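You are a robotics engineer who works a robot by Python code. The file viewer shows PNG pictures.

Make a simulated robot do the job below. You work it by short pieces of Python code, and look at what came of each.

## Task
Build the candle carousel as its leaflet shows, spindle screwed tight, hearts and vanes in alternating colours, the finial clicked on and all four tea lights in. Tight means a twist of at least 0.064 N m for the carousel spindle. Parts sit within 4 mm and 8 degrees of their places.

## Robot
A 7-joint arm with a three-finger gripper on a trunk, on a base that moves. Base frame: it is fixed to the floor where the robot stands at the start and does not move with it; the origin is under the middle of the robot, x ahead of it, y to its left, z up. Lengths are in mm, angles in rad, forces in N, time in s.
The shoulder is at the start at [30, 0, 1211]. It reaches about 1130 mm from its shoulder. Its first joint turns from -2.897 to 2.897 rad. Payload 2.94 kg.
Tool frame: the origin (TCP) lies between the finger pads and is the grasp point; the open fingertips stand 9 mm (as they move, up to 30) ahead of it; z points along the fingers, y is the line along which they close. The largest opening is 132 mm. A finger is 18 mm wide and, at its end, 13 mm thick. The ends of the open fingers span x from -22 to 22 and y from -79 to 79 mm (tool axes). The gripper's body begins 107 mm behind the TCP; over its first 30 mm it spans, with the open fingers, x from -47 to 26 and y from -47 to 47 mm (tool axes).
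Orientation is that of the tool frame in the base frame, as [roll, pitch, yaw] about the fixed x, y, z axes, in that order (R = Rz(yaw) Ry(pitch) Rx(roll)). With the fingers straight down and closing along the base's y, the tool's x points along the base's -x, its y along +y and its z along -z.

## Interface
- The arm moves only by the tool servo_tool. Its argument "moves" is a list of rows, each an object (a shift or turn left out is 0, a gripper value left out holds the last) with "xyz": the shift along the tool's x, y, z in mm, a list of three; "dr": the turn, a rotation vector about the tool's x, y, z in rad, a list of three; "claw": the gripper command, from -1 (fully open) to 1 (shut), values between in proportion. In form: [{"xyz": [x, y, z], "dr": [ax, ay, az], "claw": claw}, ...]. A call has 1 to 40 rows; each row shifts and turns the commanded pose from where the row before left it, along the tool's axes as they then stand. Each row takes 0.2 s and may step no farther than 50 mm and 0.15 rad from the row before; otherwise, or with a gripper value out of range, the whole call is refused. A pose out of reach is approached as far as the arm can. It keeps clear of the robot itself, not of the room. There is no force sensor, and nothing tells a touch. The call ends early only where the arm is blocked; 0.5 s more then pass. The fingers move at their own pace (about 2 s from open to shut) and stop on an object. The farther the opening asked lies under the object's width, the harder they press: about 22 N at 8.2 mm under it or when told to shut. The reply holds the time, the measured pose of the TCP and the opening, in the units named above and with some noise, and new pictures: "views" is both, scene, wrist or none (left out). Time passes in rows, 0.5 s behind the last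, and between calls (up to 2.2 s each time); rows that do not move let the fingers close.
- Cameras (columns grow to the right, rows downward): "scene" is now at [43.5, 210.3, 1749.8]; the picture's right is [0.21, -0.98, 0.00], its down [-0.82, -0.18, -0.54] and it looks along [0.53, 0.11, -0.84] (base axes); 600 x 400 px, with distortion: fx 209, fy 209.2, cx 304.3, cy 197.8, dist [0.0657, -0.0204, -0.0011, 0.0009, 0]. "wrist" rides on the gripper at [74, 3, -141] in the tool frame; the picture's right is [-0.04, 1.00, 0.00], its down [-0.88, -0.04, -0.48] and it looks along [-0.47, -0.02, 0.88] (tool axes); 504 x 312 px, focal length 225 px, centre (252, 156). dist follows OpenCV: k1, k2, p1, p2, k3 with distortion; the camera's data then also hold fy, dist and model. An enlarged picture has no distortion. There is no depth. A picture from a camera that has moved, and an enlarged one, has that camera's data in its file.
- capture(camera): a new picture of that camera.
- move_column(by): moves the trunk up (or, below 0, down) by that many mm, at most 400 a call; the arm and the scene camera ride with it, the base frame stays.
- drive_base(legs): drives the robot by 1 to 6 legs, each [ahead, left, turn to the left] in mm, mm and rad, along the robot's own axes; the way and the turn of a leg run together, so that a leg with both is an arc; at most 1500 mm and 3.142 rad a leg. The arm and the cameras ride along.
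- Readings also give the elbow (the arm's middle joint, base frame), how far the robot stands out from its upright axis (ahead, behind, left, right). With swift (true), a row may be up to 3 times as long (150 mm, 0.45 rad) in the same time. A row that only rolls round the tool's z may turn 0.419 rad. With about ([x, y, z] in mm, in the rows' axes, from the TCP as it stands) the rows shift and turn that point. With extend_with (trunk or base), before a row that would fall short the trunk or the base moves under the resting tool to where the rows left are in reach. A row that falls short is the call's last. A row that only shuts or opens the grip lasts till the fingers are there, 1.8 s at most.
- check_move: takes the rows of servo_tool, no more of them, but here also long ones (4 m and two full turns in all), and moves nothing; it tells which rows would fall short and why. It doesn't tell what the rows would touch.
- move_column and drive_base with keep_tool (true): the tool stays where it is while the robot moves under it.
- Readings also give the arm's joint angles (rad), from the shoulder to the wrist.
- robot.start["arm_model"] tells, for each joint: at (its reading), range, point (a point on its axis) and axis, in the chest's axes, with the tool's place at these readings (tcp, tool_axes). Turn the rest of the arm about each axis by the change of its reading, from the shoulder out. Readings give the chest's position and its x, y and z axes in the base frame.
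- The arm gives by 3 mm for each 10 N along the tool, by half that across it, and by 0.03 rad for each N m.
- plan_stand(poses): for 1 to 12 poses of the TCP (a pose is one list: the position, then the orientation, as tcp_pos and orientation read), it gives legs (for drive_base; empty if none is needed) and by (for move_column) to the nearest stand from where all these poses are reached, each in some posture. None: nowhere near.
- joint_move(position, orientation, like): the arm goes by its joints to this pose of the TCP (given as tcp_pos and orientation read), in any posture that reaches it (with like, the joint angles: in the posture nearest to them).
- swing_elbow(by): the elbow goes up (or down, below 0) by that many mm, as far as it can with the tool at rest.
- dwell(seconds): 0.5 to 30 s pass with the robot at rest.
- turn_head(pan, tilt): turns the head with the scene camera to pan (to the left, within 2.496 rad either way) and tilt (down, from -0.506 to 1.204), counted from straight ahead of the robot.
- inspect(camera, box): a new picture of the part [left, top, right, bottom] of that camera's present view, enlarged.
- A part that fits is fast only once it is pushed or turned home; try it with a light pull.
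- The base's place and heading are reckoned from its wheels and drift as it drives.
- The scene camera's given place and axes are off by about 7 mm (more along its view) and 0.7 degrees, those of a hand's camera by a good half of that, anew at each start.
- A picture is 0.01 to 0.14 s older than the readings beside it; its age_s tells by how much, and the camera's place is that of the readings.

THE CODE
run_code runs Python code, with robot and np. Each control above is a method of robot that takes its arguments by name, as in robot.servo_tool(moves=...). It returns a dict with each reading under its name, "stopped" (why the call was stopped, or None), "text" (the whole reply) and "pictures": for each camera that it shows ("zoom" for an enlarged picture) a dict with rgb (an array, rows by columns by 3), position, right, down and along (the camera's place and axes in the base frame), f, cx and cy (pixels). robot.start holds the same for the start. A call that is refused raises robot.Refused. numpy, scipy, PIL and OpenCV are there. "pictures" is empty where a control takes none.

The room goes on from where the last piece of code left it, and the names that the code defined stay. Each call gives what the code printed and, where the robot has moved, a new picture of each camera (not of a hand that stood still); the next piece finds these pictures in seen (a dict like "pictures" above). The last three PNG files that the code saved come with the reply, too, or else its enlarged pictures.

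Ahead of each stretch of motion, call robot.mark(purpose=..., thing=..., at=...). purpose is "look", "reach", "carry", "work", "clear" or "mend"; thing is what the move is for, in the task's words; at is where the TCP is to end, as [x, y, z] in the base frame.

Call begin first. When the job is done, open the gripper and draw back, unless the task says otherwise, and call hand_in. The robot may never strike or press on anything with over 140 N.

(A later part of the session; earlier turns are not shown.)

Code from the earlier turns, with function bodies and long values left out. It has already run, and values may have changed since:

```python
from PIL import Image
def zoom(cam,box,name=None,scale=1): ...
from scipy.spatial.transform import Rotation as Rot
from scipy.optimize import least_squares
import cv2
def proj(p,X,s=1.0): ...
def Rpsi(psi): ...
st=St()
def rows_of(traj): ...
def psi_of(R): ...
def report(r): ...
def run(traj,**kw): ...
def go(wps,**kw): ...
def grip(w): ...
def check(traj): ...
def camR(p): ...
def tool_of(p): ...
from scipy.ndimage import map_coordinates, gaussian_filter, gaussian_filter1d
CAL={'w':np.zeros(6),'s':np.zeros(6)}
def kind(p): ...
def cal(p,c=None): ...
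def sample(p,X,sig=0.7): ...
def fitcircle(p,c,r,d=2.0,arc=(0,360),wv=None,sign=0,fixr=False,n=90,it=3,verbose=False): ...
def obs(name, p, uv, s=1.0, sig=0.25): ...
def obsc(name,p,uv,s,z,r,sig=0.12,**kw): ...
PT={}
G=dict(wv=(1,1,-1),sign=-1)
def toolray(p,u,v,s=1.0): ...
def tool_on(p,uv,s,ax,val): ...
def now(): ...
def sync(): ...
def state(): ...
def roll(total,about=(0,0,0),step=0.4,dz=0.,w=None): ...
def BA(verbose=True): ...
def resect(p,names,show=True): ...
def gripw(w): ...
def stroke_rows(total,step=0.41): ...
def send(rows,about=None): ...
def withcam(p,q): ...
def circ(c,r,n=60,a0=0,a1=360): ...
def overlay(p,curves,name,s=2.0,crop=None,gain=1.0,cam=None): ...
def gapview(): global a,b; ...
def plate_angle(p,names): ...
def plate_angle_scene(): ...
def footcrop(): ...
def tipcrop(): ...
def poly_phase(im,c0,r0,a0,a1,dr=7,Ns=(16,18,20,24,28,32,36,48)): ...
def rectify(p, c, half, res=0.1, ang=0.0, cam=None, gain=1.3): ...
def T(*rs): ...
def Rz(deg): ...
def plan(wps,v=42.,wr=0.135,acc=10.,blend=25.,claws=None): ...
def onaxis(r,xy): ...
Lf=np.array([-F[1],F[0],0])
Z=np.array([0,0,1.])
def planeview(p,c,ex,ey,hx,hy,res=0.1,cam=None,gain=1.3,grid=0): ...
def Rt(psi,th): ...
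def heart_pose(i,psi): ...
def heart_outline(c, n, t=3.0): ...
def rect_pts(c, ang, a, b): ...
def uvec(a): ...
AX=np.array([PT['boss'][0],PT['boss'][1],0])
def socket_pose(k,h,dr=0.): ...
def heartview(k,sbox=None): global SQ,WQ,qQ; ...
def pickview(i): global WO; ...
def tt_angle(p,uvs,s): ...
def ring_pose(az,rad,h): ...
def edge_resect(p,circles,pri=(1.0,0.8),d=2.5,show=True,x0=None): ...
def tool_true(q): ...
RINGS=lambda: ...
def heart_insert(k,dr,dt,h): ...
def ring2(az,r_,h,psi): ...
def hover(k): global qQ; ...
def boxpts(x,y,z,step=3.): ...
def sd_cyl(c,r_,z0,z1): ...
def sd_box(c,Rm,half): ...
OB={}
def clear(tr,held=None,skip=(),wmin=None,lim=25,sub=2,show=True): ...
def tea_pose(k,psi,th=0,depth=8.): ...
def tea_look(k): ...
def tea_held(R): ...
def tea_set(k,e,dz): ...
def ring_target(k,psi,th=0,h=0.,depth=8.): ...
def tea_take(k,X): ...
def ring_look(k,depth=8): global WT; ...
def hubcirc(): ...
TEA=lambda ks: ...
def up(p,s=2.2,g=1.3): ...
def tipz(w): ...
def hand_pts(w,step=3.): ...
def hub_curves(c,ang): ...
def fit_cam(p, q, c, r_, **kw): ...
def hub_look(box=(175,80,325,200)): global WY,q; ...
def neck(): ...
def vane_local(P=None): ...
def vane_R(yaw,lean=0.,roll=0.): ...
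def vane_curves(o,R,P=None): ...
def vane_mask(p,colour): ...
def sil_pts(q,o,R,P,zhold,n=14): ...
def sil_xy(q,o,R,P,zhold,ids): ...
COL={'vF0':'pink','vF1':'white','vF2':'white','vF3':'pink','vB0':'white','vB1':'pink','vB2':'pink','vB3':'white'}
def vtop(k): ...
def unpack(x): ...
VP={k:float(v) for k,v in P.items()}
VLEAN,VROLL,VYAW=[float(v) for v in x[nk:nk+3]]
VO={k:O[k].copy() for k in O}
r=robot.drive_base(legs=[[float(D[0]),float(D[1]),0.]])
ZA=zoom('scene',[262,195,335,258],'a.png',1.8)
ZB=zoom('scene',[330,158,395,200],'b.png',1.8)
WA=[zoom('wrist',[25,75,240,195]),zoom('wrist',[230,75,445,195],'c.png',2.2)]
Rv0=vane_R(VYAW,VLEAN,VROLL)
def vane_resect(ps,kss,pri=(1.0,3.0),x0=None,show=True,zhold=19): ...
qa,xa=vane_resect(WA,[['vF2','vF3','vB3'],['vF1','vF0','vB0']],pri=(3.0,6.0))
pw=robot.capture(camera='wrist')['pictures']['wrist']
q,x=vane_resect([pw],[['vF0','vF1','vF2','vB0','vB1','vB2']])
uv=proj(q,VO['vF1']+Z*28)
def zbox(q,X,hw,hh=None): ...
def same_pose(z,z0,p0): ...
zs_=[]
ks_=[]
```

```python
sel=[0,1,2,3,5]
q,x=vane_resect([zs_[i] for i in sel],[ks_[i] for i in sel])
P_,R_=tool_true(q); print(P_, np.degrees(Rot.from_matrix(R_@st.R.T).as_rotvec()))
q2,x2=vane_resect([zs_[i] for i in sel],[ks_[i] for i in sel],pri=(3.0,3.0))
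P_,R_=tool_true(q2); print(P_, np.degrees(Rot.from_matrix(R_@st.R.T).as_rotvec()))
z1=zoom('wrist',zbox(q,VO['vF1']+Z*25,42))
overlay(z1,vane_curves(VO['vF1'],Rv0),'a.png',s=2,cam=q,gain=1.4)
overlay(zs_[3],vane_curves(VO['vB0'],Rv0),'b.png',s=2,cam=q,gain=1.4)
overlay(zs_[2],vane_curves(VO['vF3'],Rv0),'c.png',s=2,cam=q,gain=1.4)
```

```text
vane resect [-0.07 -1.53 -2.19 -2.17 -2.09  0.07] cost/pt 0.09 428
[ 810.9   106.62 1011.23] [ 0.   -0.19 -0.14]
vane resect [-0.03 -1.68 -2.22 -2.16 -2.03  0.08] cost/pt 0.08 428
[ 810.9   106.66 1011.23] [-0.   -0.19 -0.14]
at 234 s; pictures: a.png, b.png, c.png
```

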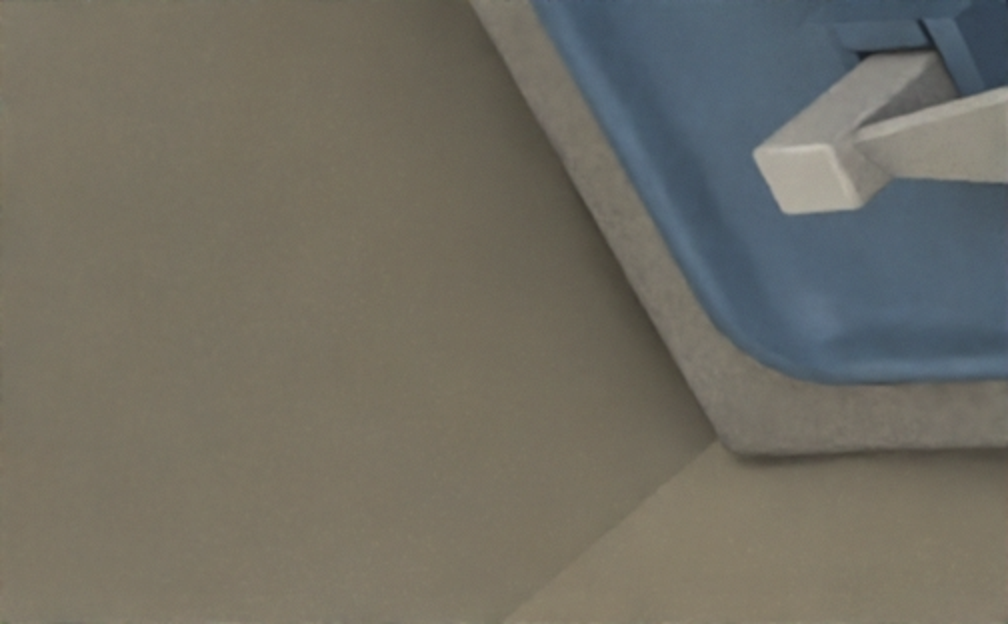

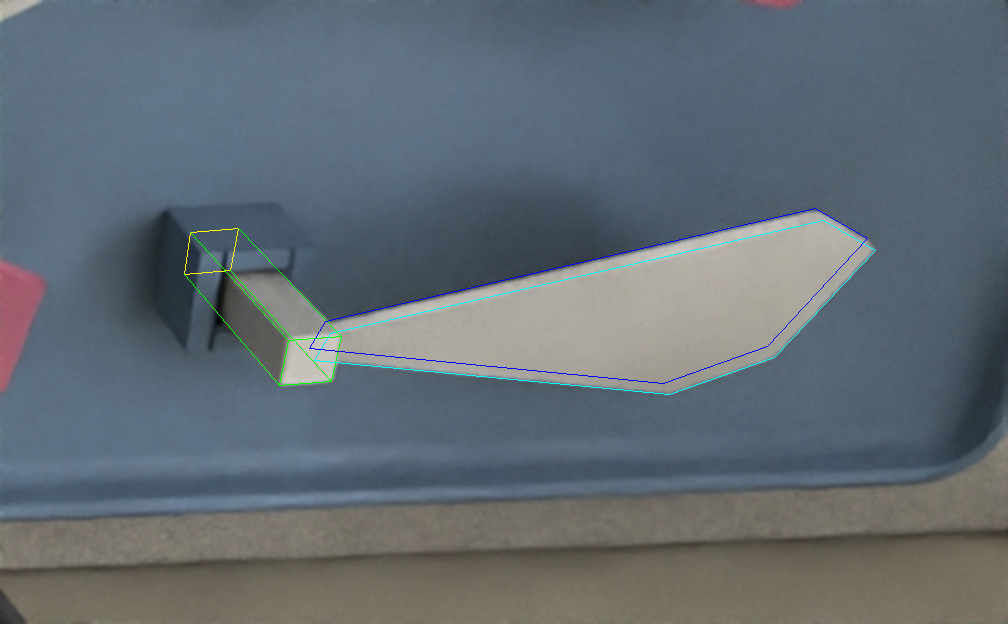

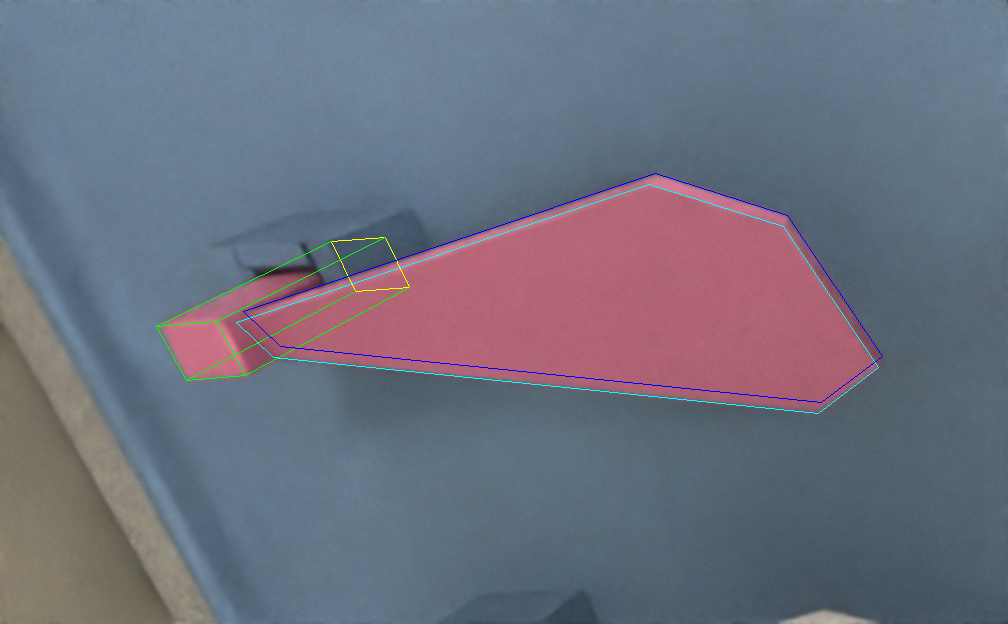

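```python
st.p=np.array([810.9,106.6,1011.2])
def vtopc(k): return VO[k]+Rv0@np.array([0,0,VP['H']])
def vgrip(k,R,xoff=-4.3,depth=3.5,dl=-1.4):
    t=vtopc(k)+Lf*dl; t[2]=919.5
    return t-R@np.array([xoff,0,26.7-depth])
print(vtopc('vF1'),vtop('vF1'))
G1=vgrip('vF1',st.R); print(G1)
tr=plan([(G1+Z*8,st.R,16,25)],acc=8)
clear(tr)
run(tr)
def look_tray(ks,hw=60,pri=(1.5,3.0)):
    pw=robot.capture(camera='wrist')['pictures']['wrist']; q0=cal(pw); q0['position']=q0['position']+np.array([-2.,-2.,0])
    zs=[];kk=[]
    for k in ks:
        c=VO[k]+Z*25+Lf*36; d=(c-q0['position'])@q0['along']; h=max(42,225*52/d)
        zs.append(zoom('wrist',zbox(q0,c,h))); kk.append([k])
    q,x=vane_resect(zs,kk,pri=pri,x0=[0,0,0,-2,-2,0]); P_,R_=tool_true(q)
    print('tool',P_,'minus cmd',P_-st.p,'rot',np.degrees(Rot.from_matrix(R_@st.R.T).as_rotvec()))
    return pw,withcam(pw,q),P_,R_
pw=robot.capture(camera='wrist')['pictures']['wrist']
Image.fromarray(np.asarray(pw['rgb']).astype(np.uint8)).resize((1260,780),Image.BICUBIC).save('w.png')
```

```text
[814.3  110.97 919.63] [814.45 110.71 919.  ]
[810.28 108.89 942.7 ]
rows 6 clearance {'vF1': (3.7, 5), 'vF2': (14.0, 5), 'vB1': (24.6, 5)}
t 235.6 tcp [812.2 113.6 949.8] err [ 1.92  4.71 -0.9 ] rot err(deg) [-0.09 -0.01 -0.03] psi 189.4 w 15.7 J [ 0.05  0.72  0.49  0.95 -0.    0.97 -0.21] stopped None
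at 236 s; pictures: scene, wrist, w.png
```

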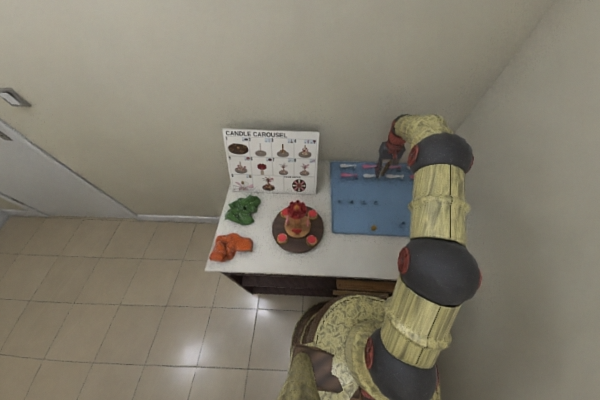

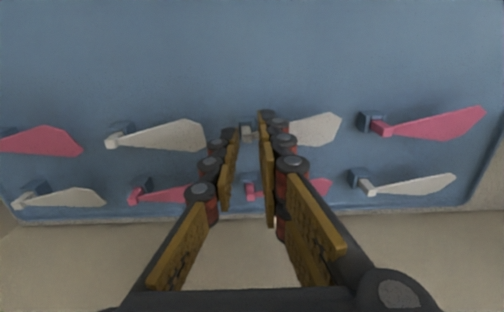

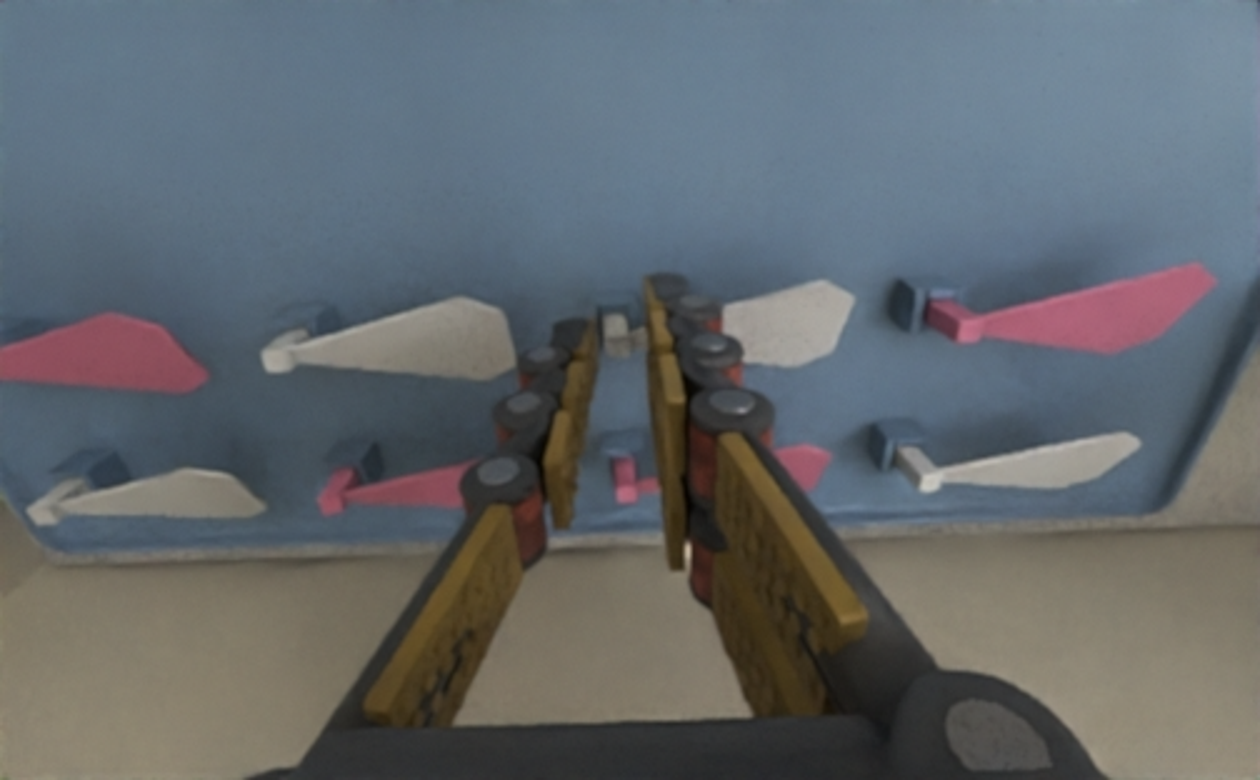

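```python
pw,q,P_,R_=look_tray(['vF0','vF2','vB0','vB3'])
print('stem top in tool',R_.T@(vtopc('vF1')-P_))
z1=zoom('wrist',zbox(q,vtopc('vF1'),42),'z.png',2)
tz=27.0
fing=[(np.array([[x0,y,tz],[x1,y,tz],[x1,y,tz-20],[x0,y,tz-20],[x0,y,tz]])@R_.T+P_,'yellow') for (x0,x1,y) in [(-9,9,-8),(4,22,8),(-22,-4,8)]]
overlay(z1,vane_curves(VO['vF1'],Rv0)+fing,'a.png',s=2,cam=q,gain=1.4)
```

```text
vane resect [-2.17 -0.47 -0.55 -1.33 -2.67 -0.18] cost/pt 0.10 388
tool [811.25 112.18 950.26] minus cmd [ 0.97  3.3  -0.44] rot [-0.14 -0.12 -0.07]
stem top in tool [-2.76 -1.61 30.63]
at 236 s; pictures: z.png, a.png
```

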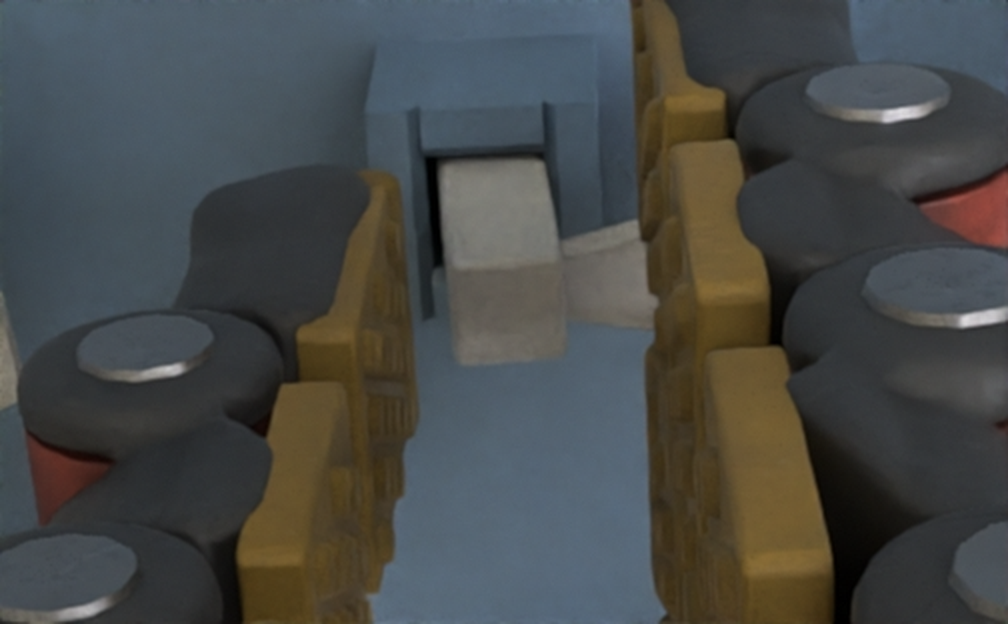

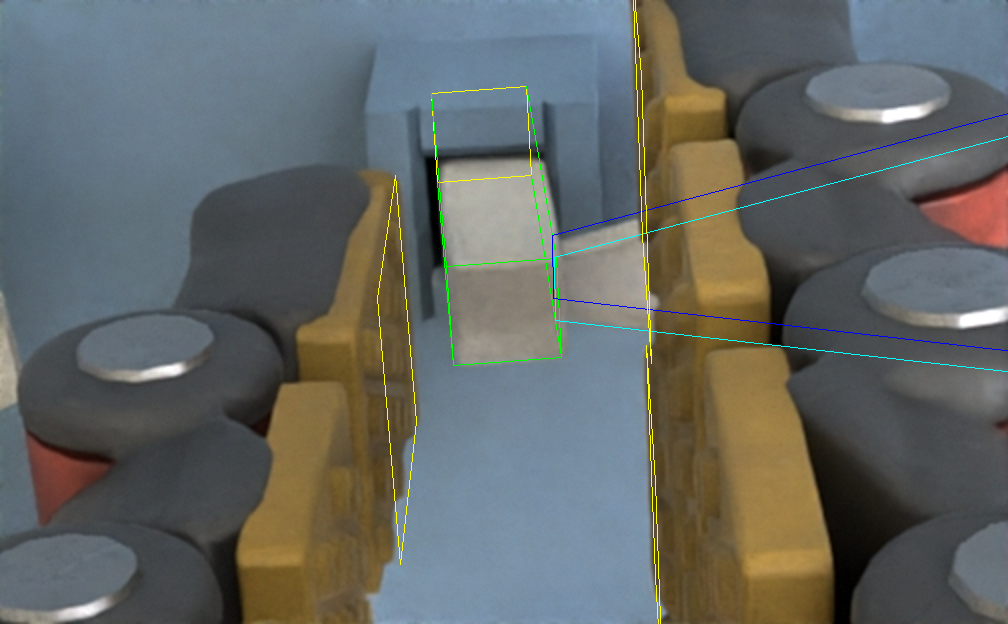

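```python
st.p=P_.copy()
G1=vgrip('vF1',st.R,dl=-1.1)
robot.mark(purpose='reach',thing='white vane',at=[float(v) for v in G1])
tr=plan([(G1+Z*4,st.R,16,5),(G1,st.R,16,3)],acc=3,blend=2)
print(len(tr)); run(tr)
pw,q,P_,R_=look_tray(['vF0','vF2','vB0','vB3'])
print('stem top in tool',R_.T@(vtopc('vF1')-P_))
z1=zoom('wrist',zbox(q,vtopc('vF1'),42),'z.png',2)
```

```text
4
t 236.6 tcp [813.  111.  943.9] err [2.76 1.82 1.2 ] rot err(deg) [-0.09 -0.01 -0.03] psi 189.4 w 15.7 J [ 0.05  0.72  0.49  0.95 -0.    0.96 -0.22] stopped None
vane resect [-1.02 -1.26 -2.57 -1.82 -2.19 -0.49] cost/pt 0.13 389
tool [810.89 108.52 942.86] minus cmd [ 0.66 -0.67  0.16] rot [-0.12 -0.13 -0.06]
stem top in tool [-3.72  1.93 23.23]
at 237 s; pictures: scene, wrist, z.png
```

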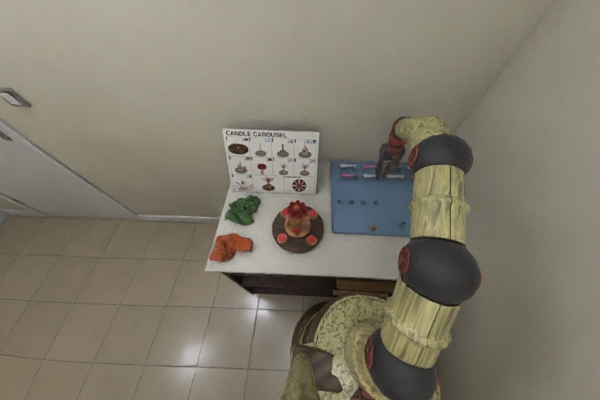

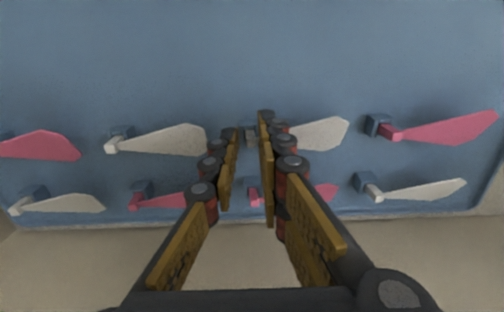

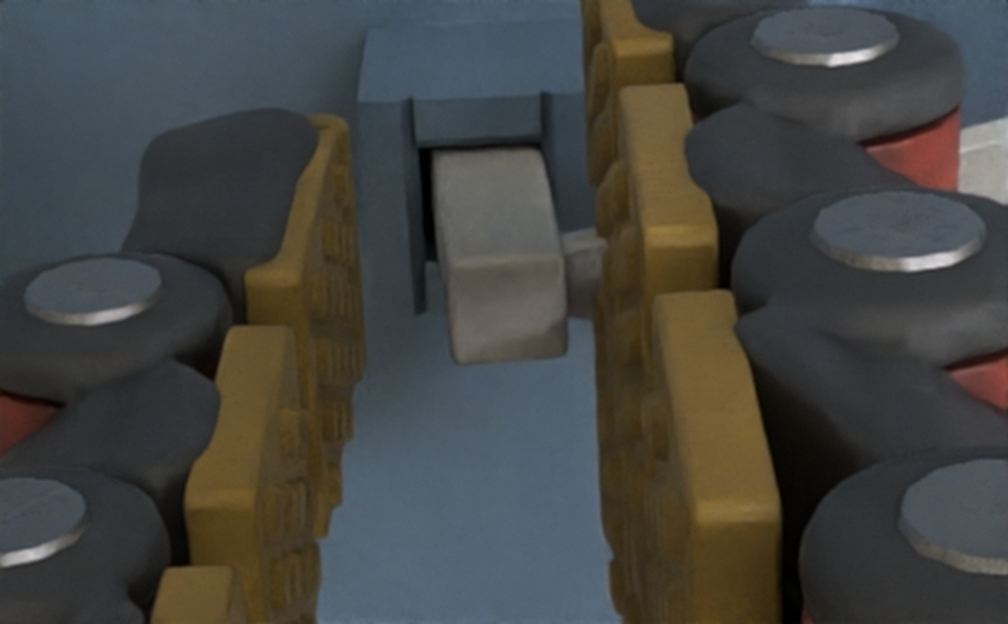

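```python
gripw(0)
z1=zoom('wrist',zbox(q,vtopc('vF1'),42),'z.png',2)
z2=zoom('wrist',[200,80,380,192],'z2.png',2)
```

```text
t 237.5 tcp [811.2 110.8 943.1] err [0.96 1.62 0.4 ] rot err(deg) [-0.09 -0.01 -0.03] psi 189.4 w 8.1 J [ 0.05  0.72  0.49  0.95 -0.    0.96 -0.21] stopped None
at 238 s; pictures: scene, wrist, z.png, z2.png
```

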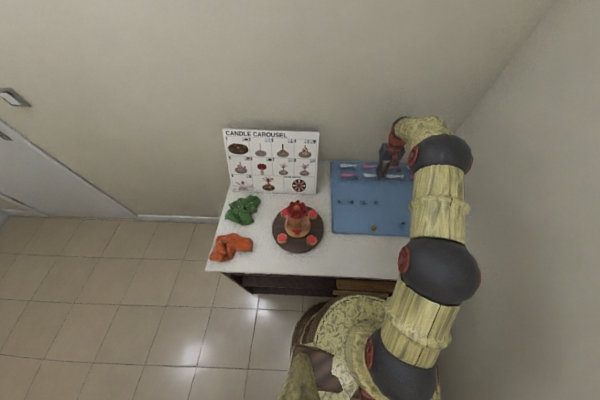

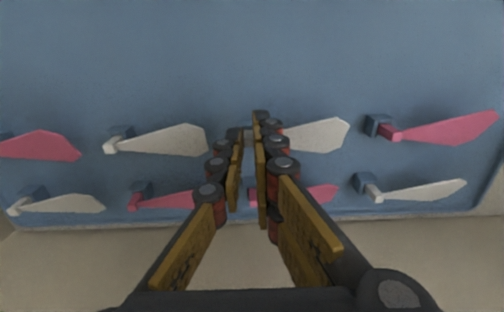

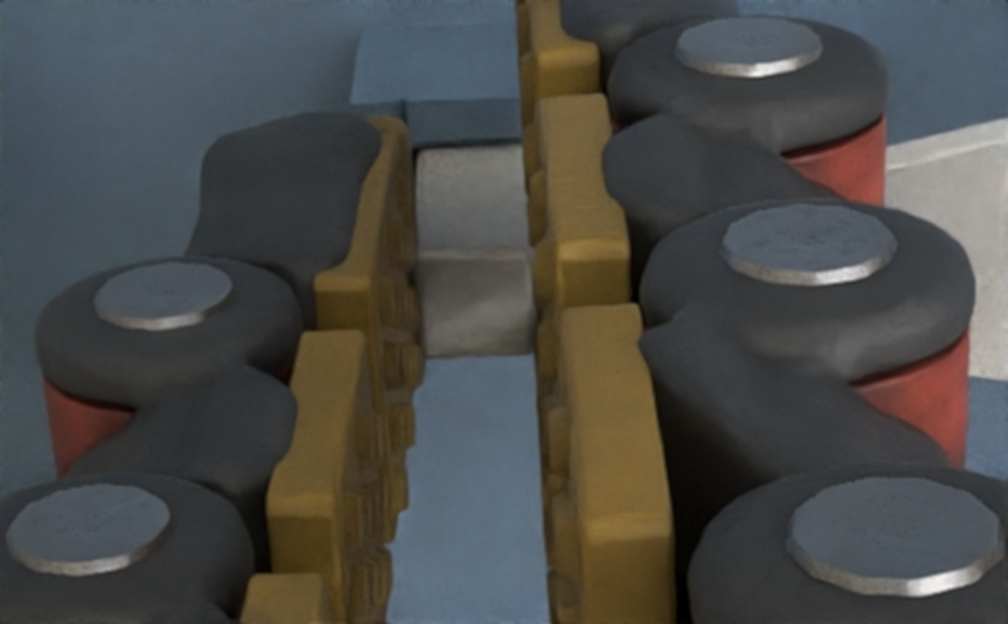

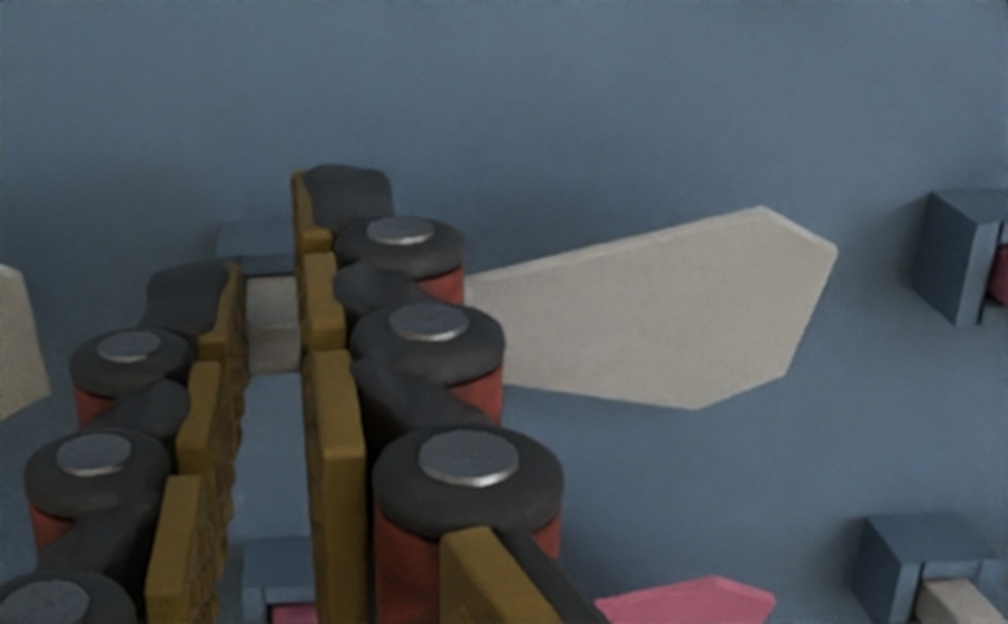

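```python
z_before=z2
aV=7.6
sock=lambda a,ang=None: np.r_[AX[:2],0]+28.15*uvec(a)+Z*1069.0
robot.mark(purpose='carry',thing='white vane',at=[float(v) for v in sock(97.6)+Z*40])
go([(st.p+Z*9,st.R,0,5)],acc=3)
z1=zoom('wrist',zbox(q,vtopc('vF1'),42),'z.png',2)
z2=zoom('wrist',[200,80,380,192],'z2.png',2)
```

```text
t 238.7 tcp [810.2 111.4 952.3] err [-0.04  2.22  0.6 ] rot err(deg) [-0.11  0.1  -0.03] psi 189.4 w 8.1 J [ 0.05  0.72  0.49  0.95 -0.    0.98 -0.21] stopped None
at 239 s; pictures: scene, wrist, z.png, z2.png
```

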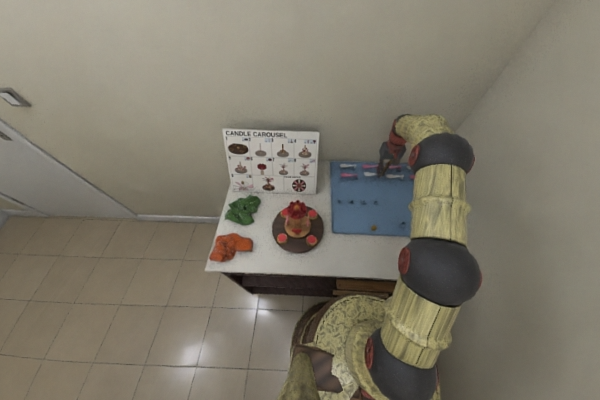

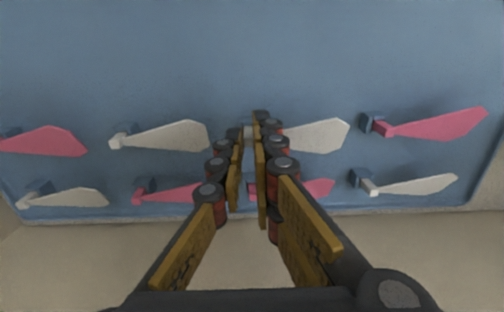

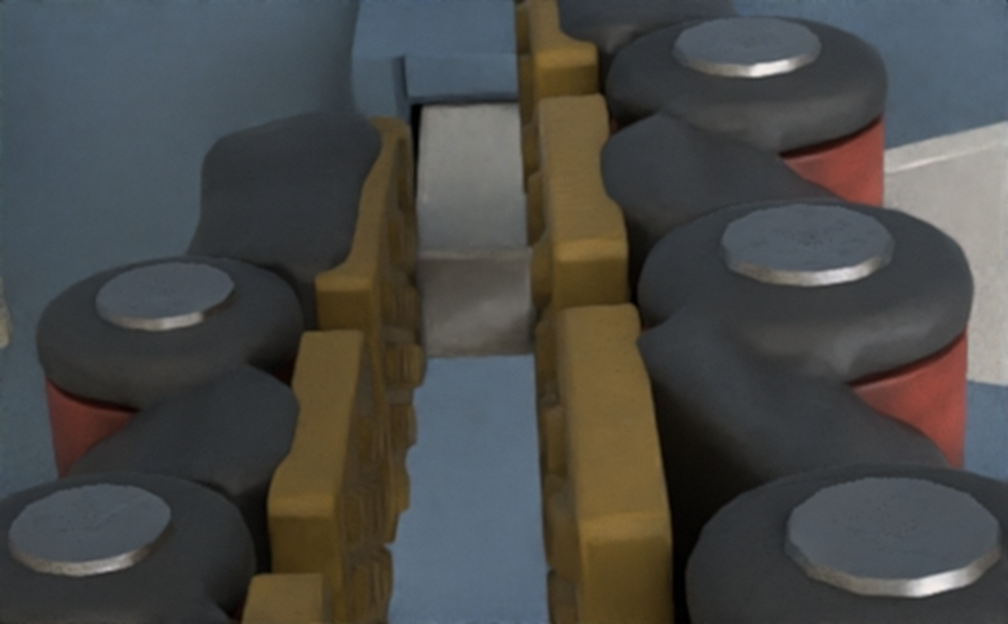

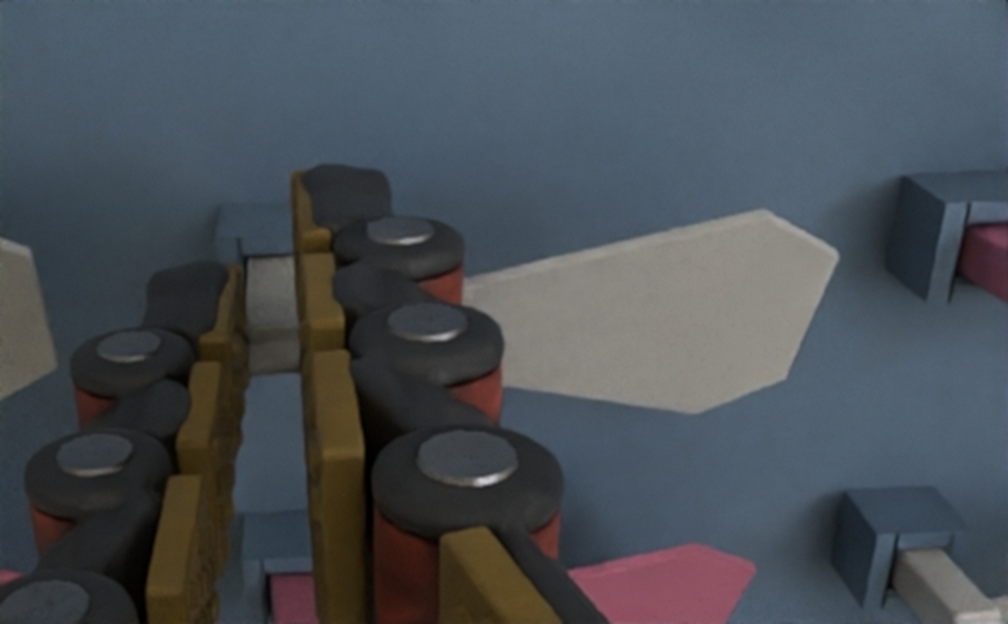

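```python
def camT(p):
    q=cal(p); P_,R_=tool_of(p); d=dict(q); d['position']=R_.T@(q['position']-P_)
    for k in('right','down','along'): d[k]=R_.T@q[k]
    return d
RT0=np.array([[0,1,0],[1,0,0],[0,0,-1.]]).T
def seg_edges(p,q,segs,d,n=12,thr=2.0):
    """for 3D segments, the strongest colour edge near each sample; gives (seg index,t,uv,normal)"""
    im=p.setdefault('_sm',[gaussian_filter(np.asarray(p['rgb']).astype(float)[...,k],0.8) for k in range(3)]); H,W=im[0].shape; out=[]
    for si,(A,B) in enumerate(segs):
        a,b=proj(q,np.array([A,B])); L=np.linalg.norm(b-a)
        if L<3: continue
        tdir=(b-a)/L; nrm=np.array([-tdir[1],tdir[0]]); m=int(np.clip(L/5,2,n)); s=np.arange(-d,d+0.01,0.25)
        for t in (np.arange(m)+0.5)/m:
            c=proj(q,np.array(A)*(1-t)+np.array(B)*t)
            if not(d+3<c[0]<W-d-4 and d+3<c[1]<H-d-4): continue
            uv=c+s[:,None,None]*nrm+np.array([-1.5,0,1.5])[None,:,None]*tdir
            S=np.stack([map_coordinates(x,[uv[...,1],uv[...,0]],order=1).mean(1) for x in im],-1)
            g=np.linalg.norm(np.gradient(gaussian_filter1d(S,2,axis=0),0.25,axis=0),axis=1); i=(g*np.exp(-0.5*(s/(1.2*d))**2)).argmax()
            if i in(0,len(s)-1) or g[i]<thr: continue
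            out.append((si,t,c+s[i]*nrm,nrm))
    return out
def fit_model(ps,qs,segf,x0,sig,ds=(8,5,3,2),thr=2.0,show=True):
    x0=np.array(x0,float); x=x0.copy(); sig=np.array(sig,float)
    for d in ds:
        E=[seg_edges(p,q,segf(x,q),d,thr=thr) for p,q in zip(ps,qs)]
        def f(x):
            out=[]
            for e,q in zip(E,qs):
                if not e: continue
                S=np.array(segf(x,q)); si=np.array([k[0] for k in e]); t=np.array([k[1] for k in e])[:,None]
                r=((proj(q,S[si,0]*(1-t)+S[si,1]*t)-np.array([k[2] for k in e]))*np.array([k[3] for k in e])).sum(1)/max(0.5,d/4)
                out.append(np.sign(r)*np.sqrt(np.log1p(r*r))*0.7)
            return np.r_[np.concatenate(out),(x-x0)/sig]
        s=least_squares(f,x); x=s.x
    if show: print('fit',x,'n',[len(e) for e in E],'cost/pt %.2f'%(s.cost/len(s.fun)),'sd',np.sqrt(np.diag(np.linalg.inv(s.jac.T@s.jac))))
    return x
VP2=dict(VP,s=7.9)
def held_pose(x):
    R=Rot.from_rotvec(np.radians(x[3:6])).as_matrix()@RT0; return np.array(x[:3])-R@np.array([0,0,VP['H']]),R   # x[:3]: stem top
def held_segs(x,q,bottom=True,umin=30):
    o,R=held_pose(x); s,b=vane_local(VP2); lerp=lambda A,B,t:A*(1-t)+B*t; t0=(umin-4)/(VP['u1']-4)
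    # blade outline as seen from the camera side: lower face on the high (+v) edge, upper face on the low edge and the end
    S=[(lerp(b[5],b[4],t0),b[4]),(b[4],b[3]),(b[9],b[8]),(b[8],b[7]),(b[7],lerp(b[6],b[7],t0+0.08))]
    S+=[(lerp(s[7],s[6],.15),lerp(s[7],s[6],.8)),(lerp(s[4],s[5],.15),lerp(s[4],s[5],.8))]
    if bottom: S+=[(lerp(s[3],s[2],.15),lerp(s[3],s[2],.8)),(lerp(s[3],s[7],.03),lerp(s[3],s[7],.5))]
    else: S+=[(lerp(s[3],s[7],.4),lerp(s[3],s[7],.7))]
    return [(R@A+o,R@B+o) for A,B in S]
def ovT(p,curves,name,s=2,gain=1.4): overlay(p,curves,name,s=s,gain=gain,cam=camT(p))
xh=fit_model([z1,z2],[camT(z1),camT(z2)],lambda x,q:held_segs(x,q,False),[-3.6,0,23.2,0,0,0],[1,0.3,0.5,4,4,4],ds=(12,8,5,3,2))
o,R=held_pose(xh); print(o)
ovT(z1,vane_curves(o,R,VP2),'a.png'); ovT(z2,vane_curves(o,R,VP2),'b.png')
```

```text
fit [-2.89  0.1  23.1   0.79  0.15  0.95] n [21, 61] cost/pt 0.08 sd [0.14 0.1  0.27 0.31 0.2  0.16]
[-2.8  -0.36 56.53]
at 239 s; pictures: a.png, b.png
```

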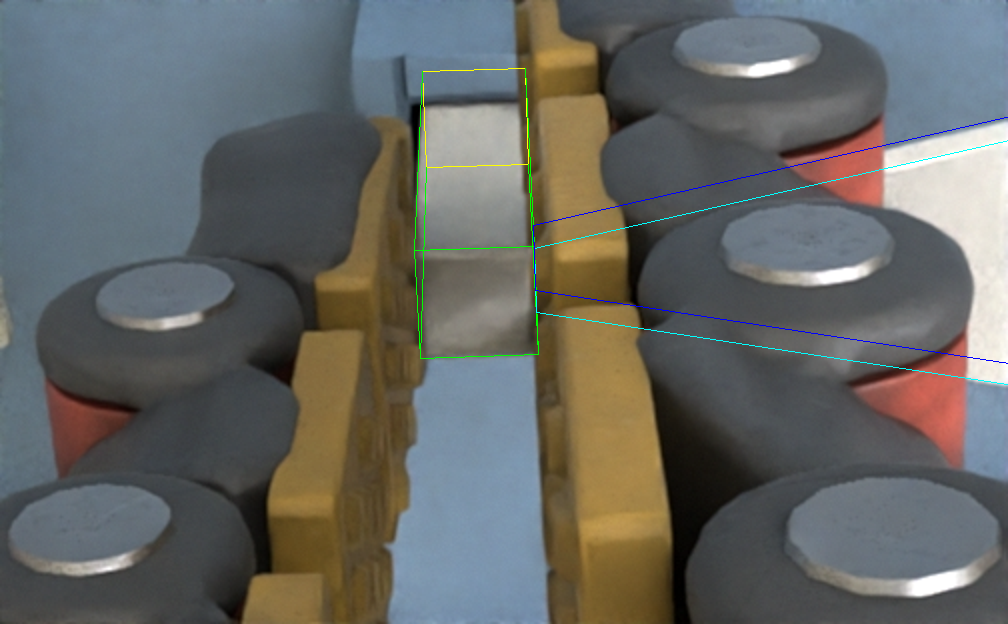

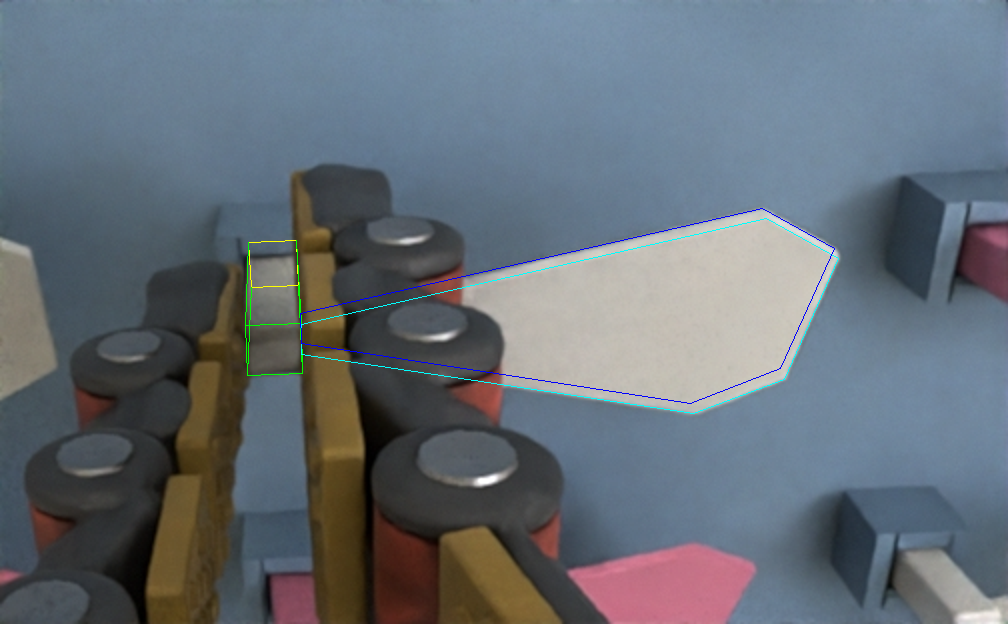

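```python
def vane_pts(o,R,step=3.):
    s,b=vane_local(VP2); P=[boxpts((-4,4),(-4,4),(0,VP['H']),step)]
    for k in (0,6):
        for i in range(5):
            A,B=b[k+i],b[k+i+1]; P.append(np.linspace(A,B,max(2,int(np.linalg.norm(B-A)/2)+1)))
    for t in np.linspace(0,1,20): P.append(np.linspace(b[0]*(1-t)+b[1]*t,b[5]*(1-t)+b[4]*t,7))
    return np.vstack(P)@R.T+o
def place_pose(xh,a,zb,c=None,r=28.15):
    """tool pose that stands the held vane upright at socket angle a with its stem bottom at height zb"""
    o,Rv=held_pose(xh); R=Rz(a)@Rv.T; c=AX if c is None else c
    return np.r_[c[:2],0]+r*uvec(a)+Z*zb-R@o,R
HUB=dict(c=np.array([AX[0],AX[1],1069.0]),a=7.6)
OB.pop('vF1'); a=97.6
H=vane_pts(*held_pose(xh))
Pp,Rp=place_pose(xh,a,1069+5); print(Pp,np.degrees(Rot.from_matrix(Rp@Rpsi(a+90).T).as_rotvec()))
tr=plan([(st.p+Z*60,st.R,0,25),(np.r_[Pp[:2]+(st.p[:2]-Pp[:2])*0.35,1172],Rp,0),(Pp+Z*42,Rp,0),(Pp,Rp,0,12)],blend=[35,80,25],acc=8)
c=clear(tr,held=H); print(check(tr))
```

```text
[ 451.48  480.38 1130.52] [ 0.8  -0.04  0.95]
rows 25 clearance {'hubp': (2.7, 24), 'tray': (11.1, 0), 'tube': (13.9, 24), 'vB1': (22.8, 0), 'vF2': (23.4, 0)}
every row is in reach
{'stopped': None, 'text': 'every row is in reach', 'every row is in reach': '', 'pictures': {}}
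at 239 s; pictures: scene, wrist
```

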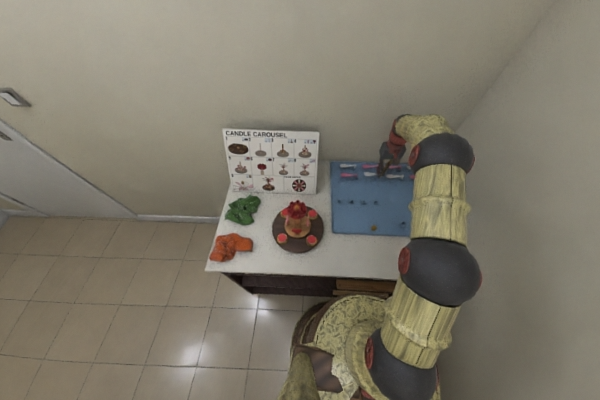

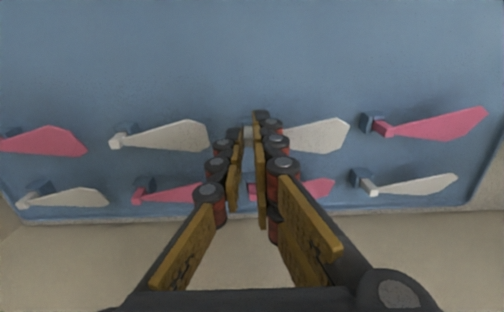

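```python
Pp,Rp=place_pose(xh,a,1069+6)
tr=plan([(st.p+Z*60,st.R,0,25),(np.r_[Pp[:2]+(st.p[:2]-Pp[:2])*0.35,1172],Rp,0),(Pp+Z*42,Rp,0),(Pp,Rp,0,12)],blend=[35,80,25],acc=8)
run(tr)
pw=robot.capture(camera='wrist')['pictures']['wrist']
Image.fromarray(np.asarray(pw['rgb']).astype(np.uint8)).resize((1260,780),Image.BICUBIC).save('w.png')
q0=cal(pw)
zh=zoom('wrist',zbox(q0,HUB['c']+np.array([2,2,0]),72),'zh.png',2)
z1=zoom('wrist',[207,103,291,155],'z.png',2)
z2=zoom('wrist',[200,80,380,192])
```

```text
t 244.0 tcp [ 453.9  483.8 1129.3] err [ 2.42  3.42 -2.22] rot err(deg) [ 0.02 -0.19 -0.32] psi 188.2 w 8.1 J [-0.71 -0.06  0.61  1.63  0.01  0.94  0.56] stopped None
at 244 s; pictures: scene, wrist, w.png, zh.png, z.png
```

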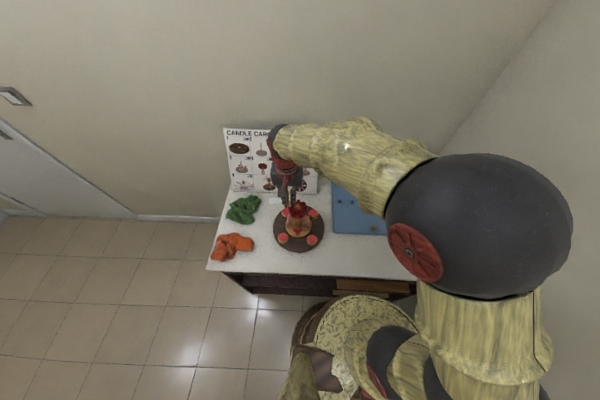

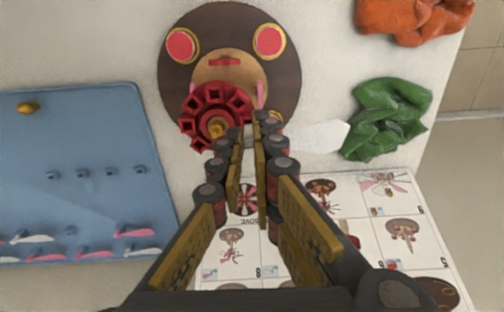

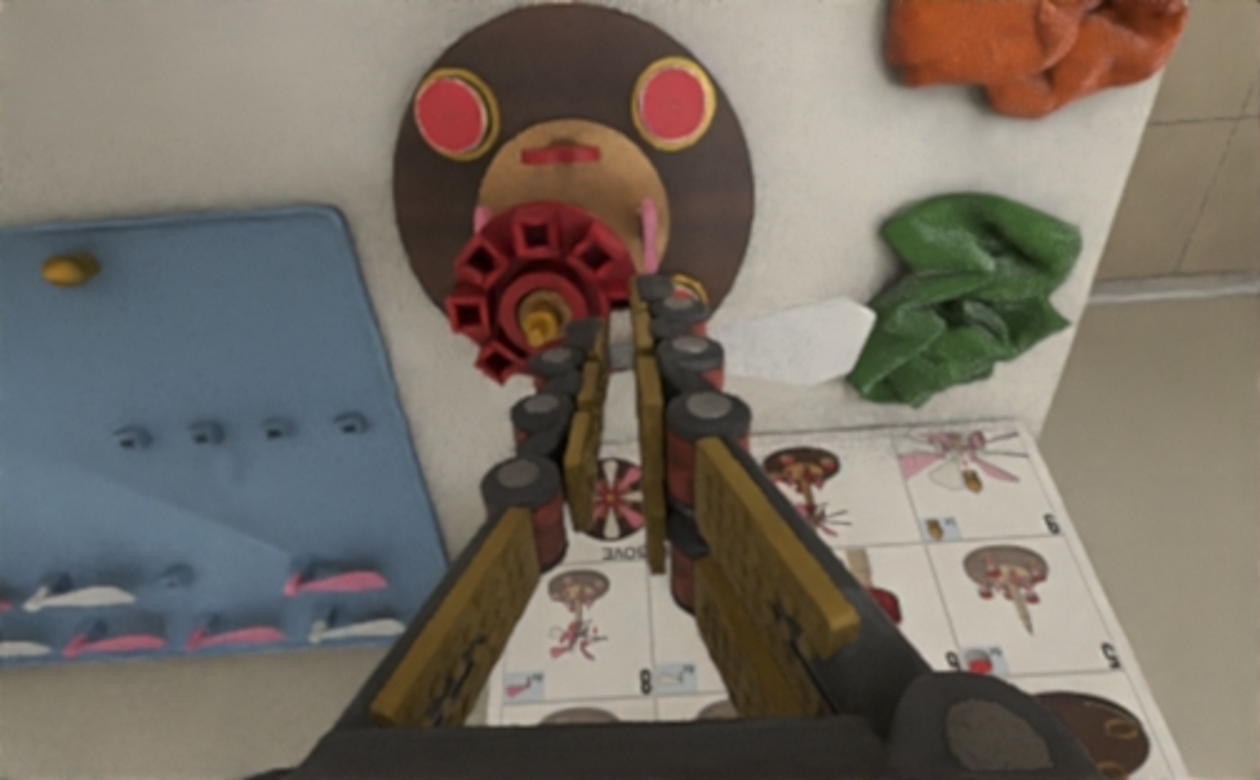

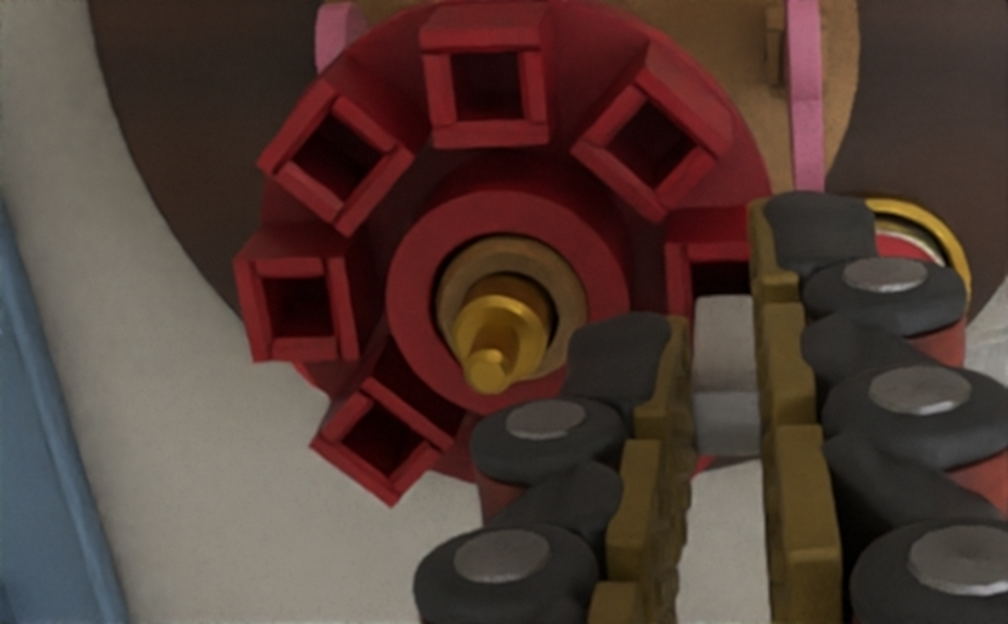

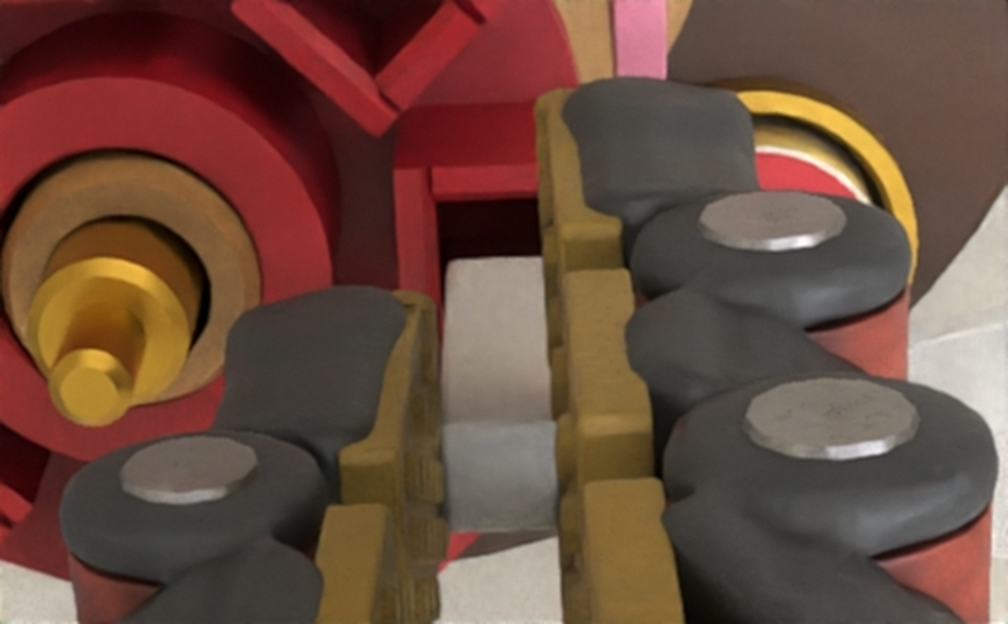

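```python
def occl_mask(p,w,held=None):
    q=camT(p); Hh,Ww=np.asarray(p['rgb']).shape[:2]; m=np.zeros((Hh,Ww),np.uint8); h=w/2; tz=tipz(w)+0.8
    boxes=[]
    for (x0,x1),s in [((-9.5,9.5),-1),((3.5,22.5),1),((-22.5,-3.5),1)]:
        boxes+=[((x0,x1),(s*(h-0.5),s*(h+14)),(tz-20,tz)),((x0-1,x1+1),(s*(h-0.5),s*(h+23)),(tz-75,tz-15))]
    polys=[np.array([[a,b,c] for a in X for b in Y for c in Zz]) for X,Y,Zz in boxes]
    if held is not None: polys+=list(held)
    for P in polys: cv2.fillConvexPoly(m,cv2.convexHull(np.round(proj(q,P)).astype(np.int32)),1)
    return cv2.dilate(m,np.ones((7,7),np.uint8))
def hub_segs_all(c,Rm,ang,rs=28.15,so=14.6):
    S=[]
    for k in range(8):
        u=uvec(ang+45*k); v=uvec(ang+45*k+90); C=[rs*u+so/2*(a*u+b*v) for a,b in [(-1,-1),(1,-1),(1,1),(-1,1)]]
        for i in range(4):
            A,B=C[i],C[(i+1)%4]; S+= [(A*.9+B*.1,A*.5+B*.5),(A*.5+B*.5,A*.1+B*.9)]
    for r_ in (16.1,10.45):
        for t in range(0,360,20): S.append(((r_*1.005)*uvec(t)+Z*2.3,(r_*1.005)*uvec(t+14)+Z*2.3))
    return np.array(S)@Rm.T+c
def fit_hub(zh,xh,w=8.1,ang0=None,Pt=None,zsig=1.0,extra=(),show=True,free=False):
    """hub's place in the tool frame; x = shift of the tool (map axes), hub angle, socket radius, socket size"""
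    Pr,Rr=tool_of(zh); Pt=Pr-np.array([2.,2.,0]) if Pt is None else Pt; ang0=HUB['a'] if ang0 is None else ang0; q=camT(zh)
    held=[]
    if xh is not None:
        o,R=held_pose(xh); s,b=vane_local(VP2); held=[s@R.T+o,b@R.T+o]
    held+=[(P-Pt)@Rr for P in extra]+[(np.vstack([circ(np.r_[AX[:2],z],r_) for z,r_ in [(1074,6.5),(1082,6.5),(1092,3.5)]])-Pt)@Rr]
    m=occl_mask(zh,w,held)
    f=lambda x:hub_segs_all(Rr.T@(HUB['c']-(Pt+x[:3])),Rr.T,x[3],x[4],x[5])
    x0=np.array([0,0,0,ang0,HUB.get('rs',28.15),HUB.get('so',14.6)]); x=x0
    for ds in [(14,10,7),(5,3,2)]:
        S=f(x); uv=np.round(proj(q,S.reshape(-1,3))).astype(int); ins=(uv[:,0]>=0)&(uv[:,0]<m.shape[1])&(uv[:,1]>=0)&(uv[:,1]<m.shape[0])
        vis=(ins&(m[np.clip(uv[:,1],0,m.shape[0]-1),np.clip(uv[:,0],0,m.shape[1]-1)]==0)).reshape(-1,2).all(1)
        x=fit_model2([zh],[q],lambda x,q:f(x)[vis],x0,x,[3,3,zsig,5,0.3 if free else 0.03,0.3 if free else 0.03],ds=ds,thr=1.0,show=show and ds[0]<10)
    return Pt+x[:3],Rr,x,f(x)[vis]
def fit_model2(ps,qs,segf,x0,xs,sig,ds=(8,5,3,2),thr=2.0,show=True):
    x0=np.array(x0,float); x=np.array(xs,float); sig=np.array(sig,float)
    for d in ds:
        E=[seg_edges(p,q,segf(x,q),d,thr=thr) for p,q in zip(ps,qs)]
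        def f(x):
            out=[]
            for e,q in zip(E,qs):
                if not e: continue
                S=np.array(segf(x,q)); si=np.array([k[0] for k in e]); t=np.array([k[1] for k in e])[:,None]
                r=((proj(q,S[si,0]*(1-t)+S[si,1]*t)-np.array([k[2] for k in e]))*np.array([k[3] for k in e])).sum(1)/max(0.5,d/4)
                out.append(np.sign(r)*np.sqrt(np.log1p(r*r))*0.7)
            return np.r_[np.concatenate(out),(x-x0)/sig]
        s=least_squares(f,x); x=s.x
    if show: print('fit',x,'n',[len(e) for e in E],'cost/pt %.2f'%(s.cost/len(s.fun)),'sd',np.sqrt(np.diag(np.linalg.inv(s.jac.T@s.jac))))
    return x
xh2=fit_model([z1,z2],[camT(z1),camT(z2)],lambda x,q:held_segs(x,q,True),xh,[0.5,0.3,0.3,3,3,3],ds=(8,5,3,2))
print('stem bottom',held_pose(xh2)[0])
print('reading',tool_of(zh)[0])
for fr in (False,True):
    Pt,Rr,x,S=fit_hub(zh,xh2,free=fr); print(Pt)
ovT(zh,[(s,'lime') for s in S]+vane_curves(*held_pose(xh2),VP2),'a.png')
ovT(z1,[(s,'lime') for s in S]+vane_curves(*held_pose(xh2),VP2),'b.png')
```

```text
fit [-3.    0.23 23.09  0.92 -0.94  0.94] n [27, 65] cost/pt 0.12 sd [0.1  0.13 0.19 0.29 0.11 0.15]
stem bottom [-3.54 -0.31 56.52]
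reading [ 453.54  483.97 1128.92]
fit [ 1.96 -0.71 -1.14  7.43 28.19 14.59] n [201] cost/pt 0.09 sd [0.09 0.04 0.24 0.06 0.03 0.02]
[ 453.5   481.26 1127.78]
fit [ 1.29 -0.52  0.57  7.43 28.47 14.69] n [199] cost/pt 0.07 sd [0.18 0.06 0.46 0.06 0.07 0.05]
[ 452.83  481.45 1129.49]
at 244 s; pictures: a.png, b.png
```

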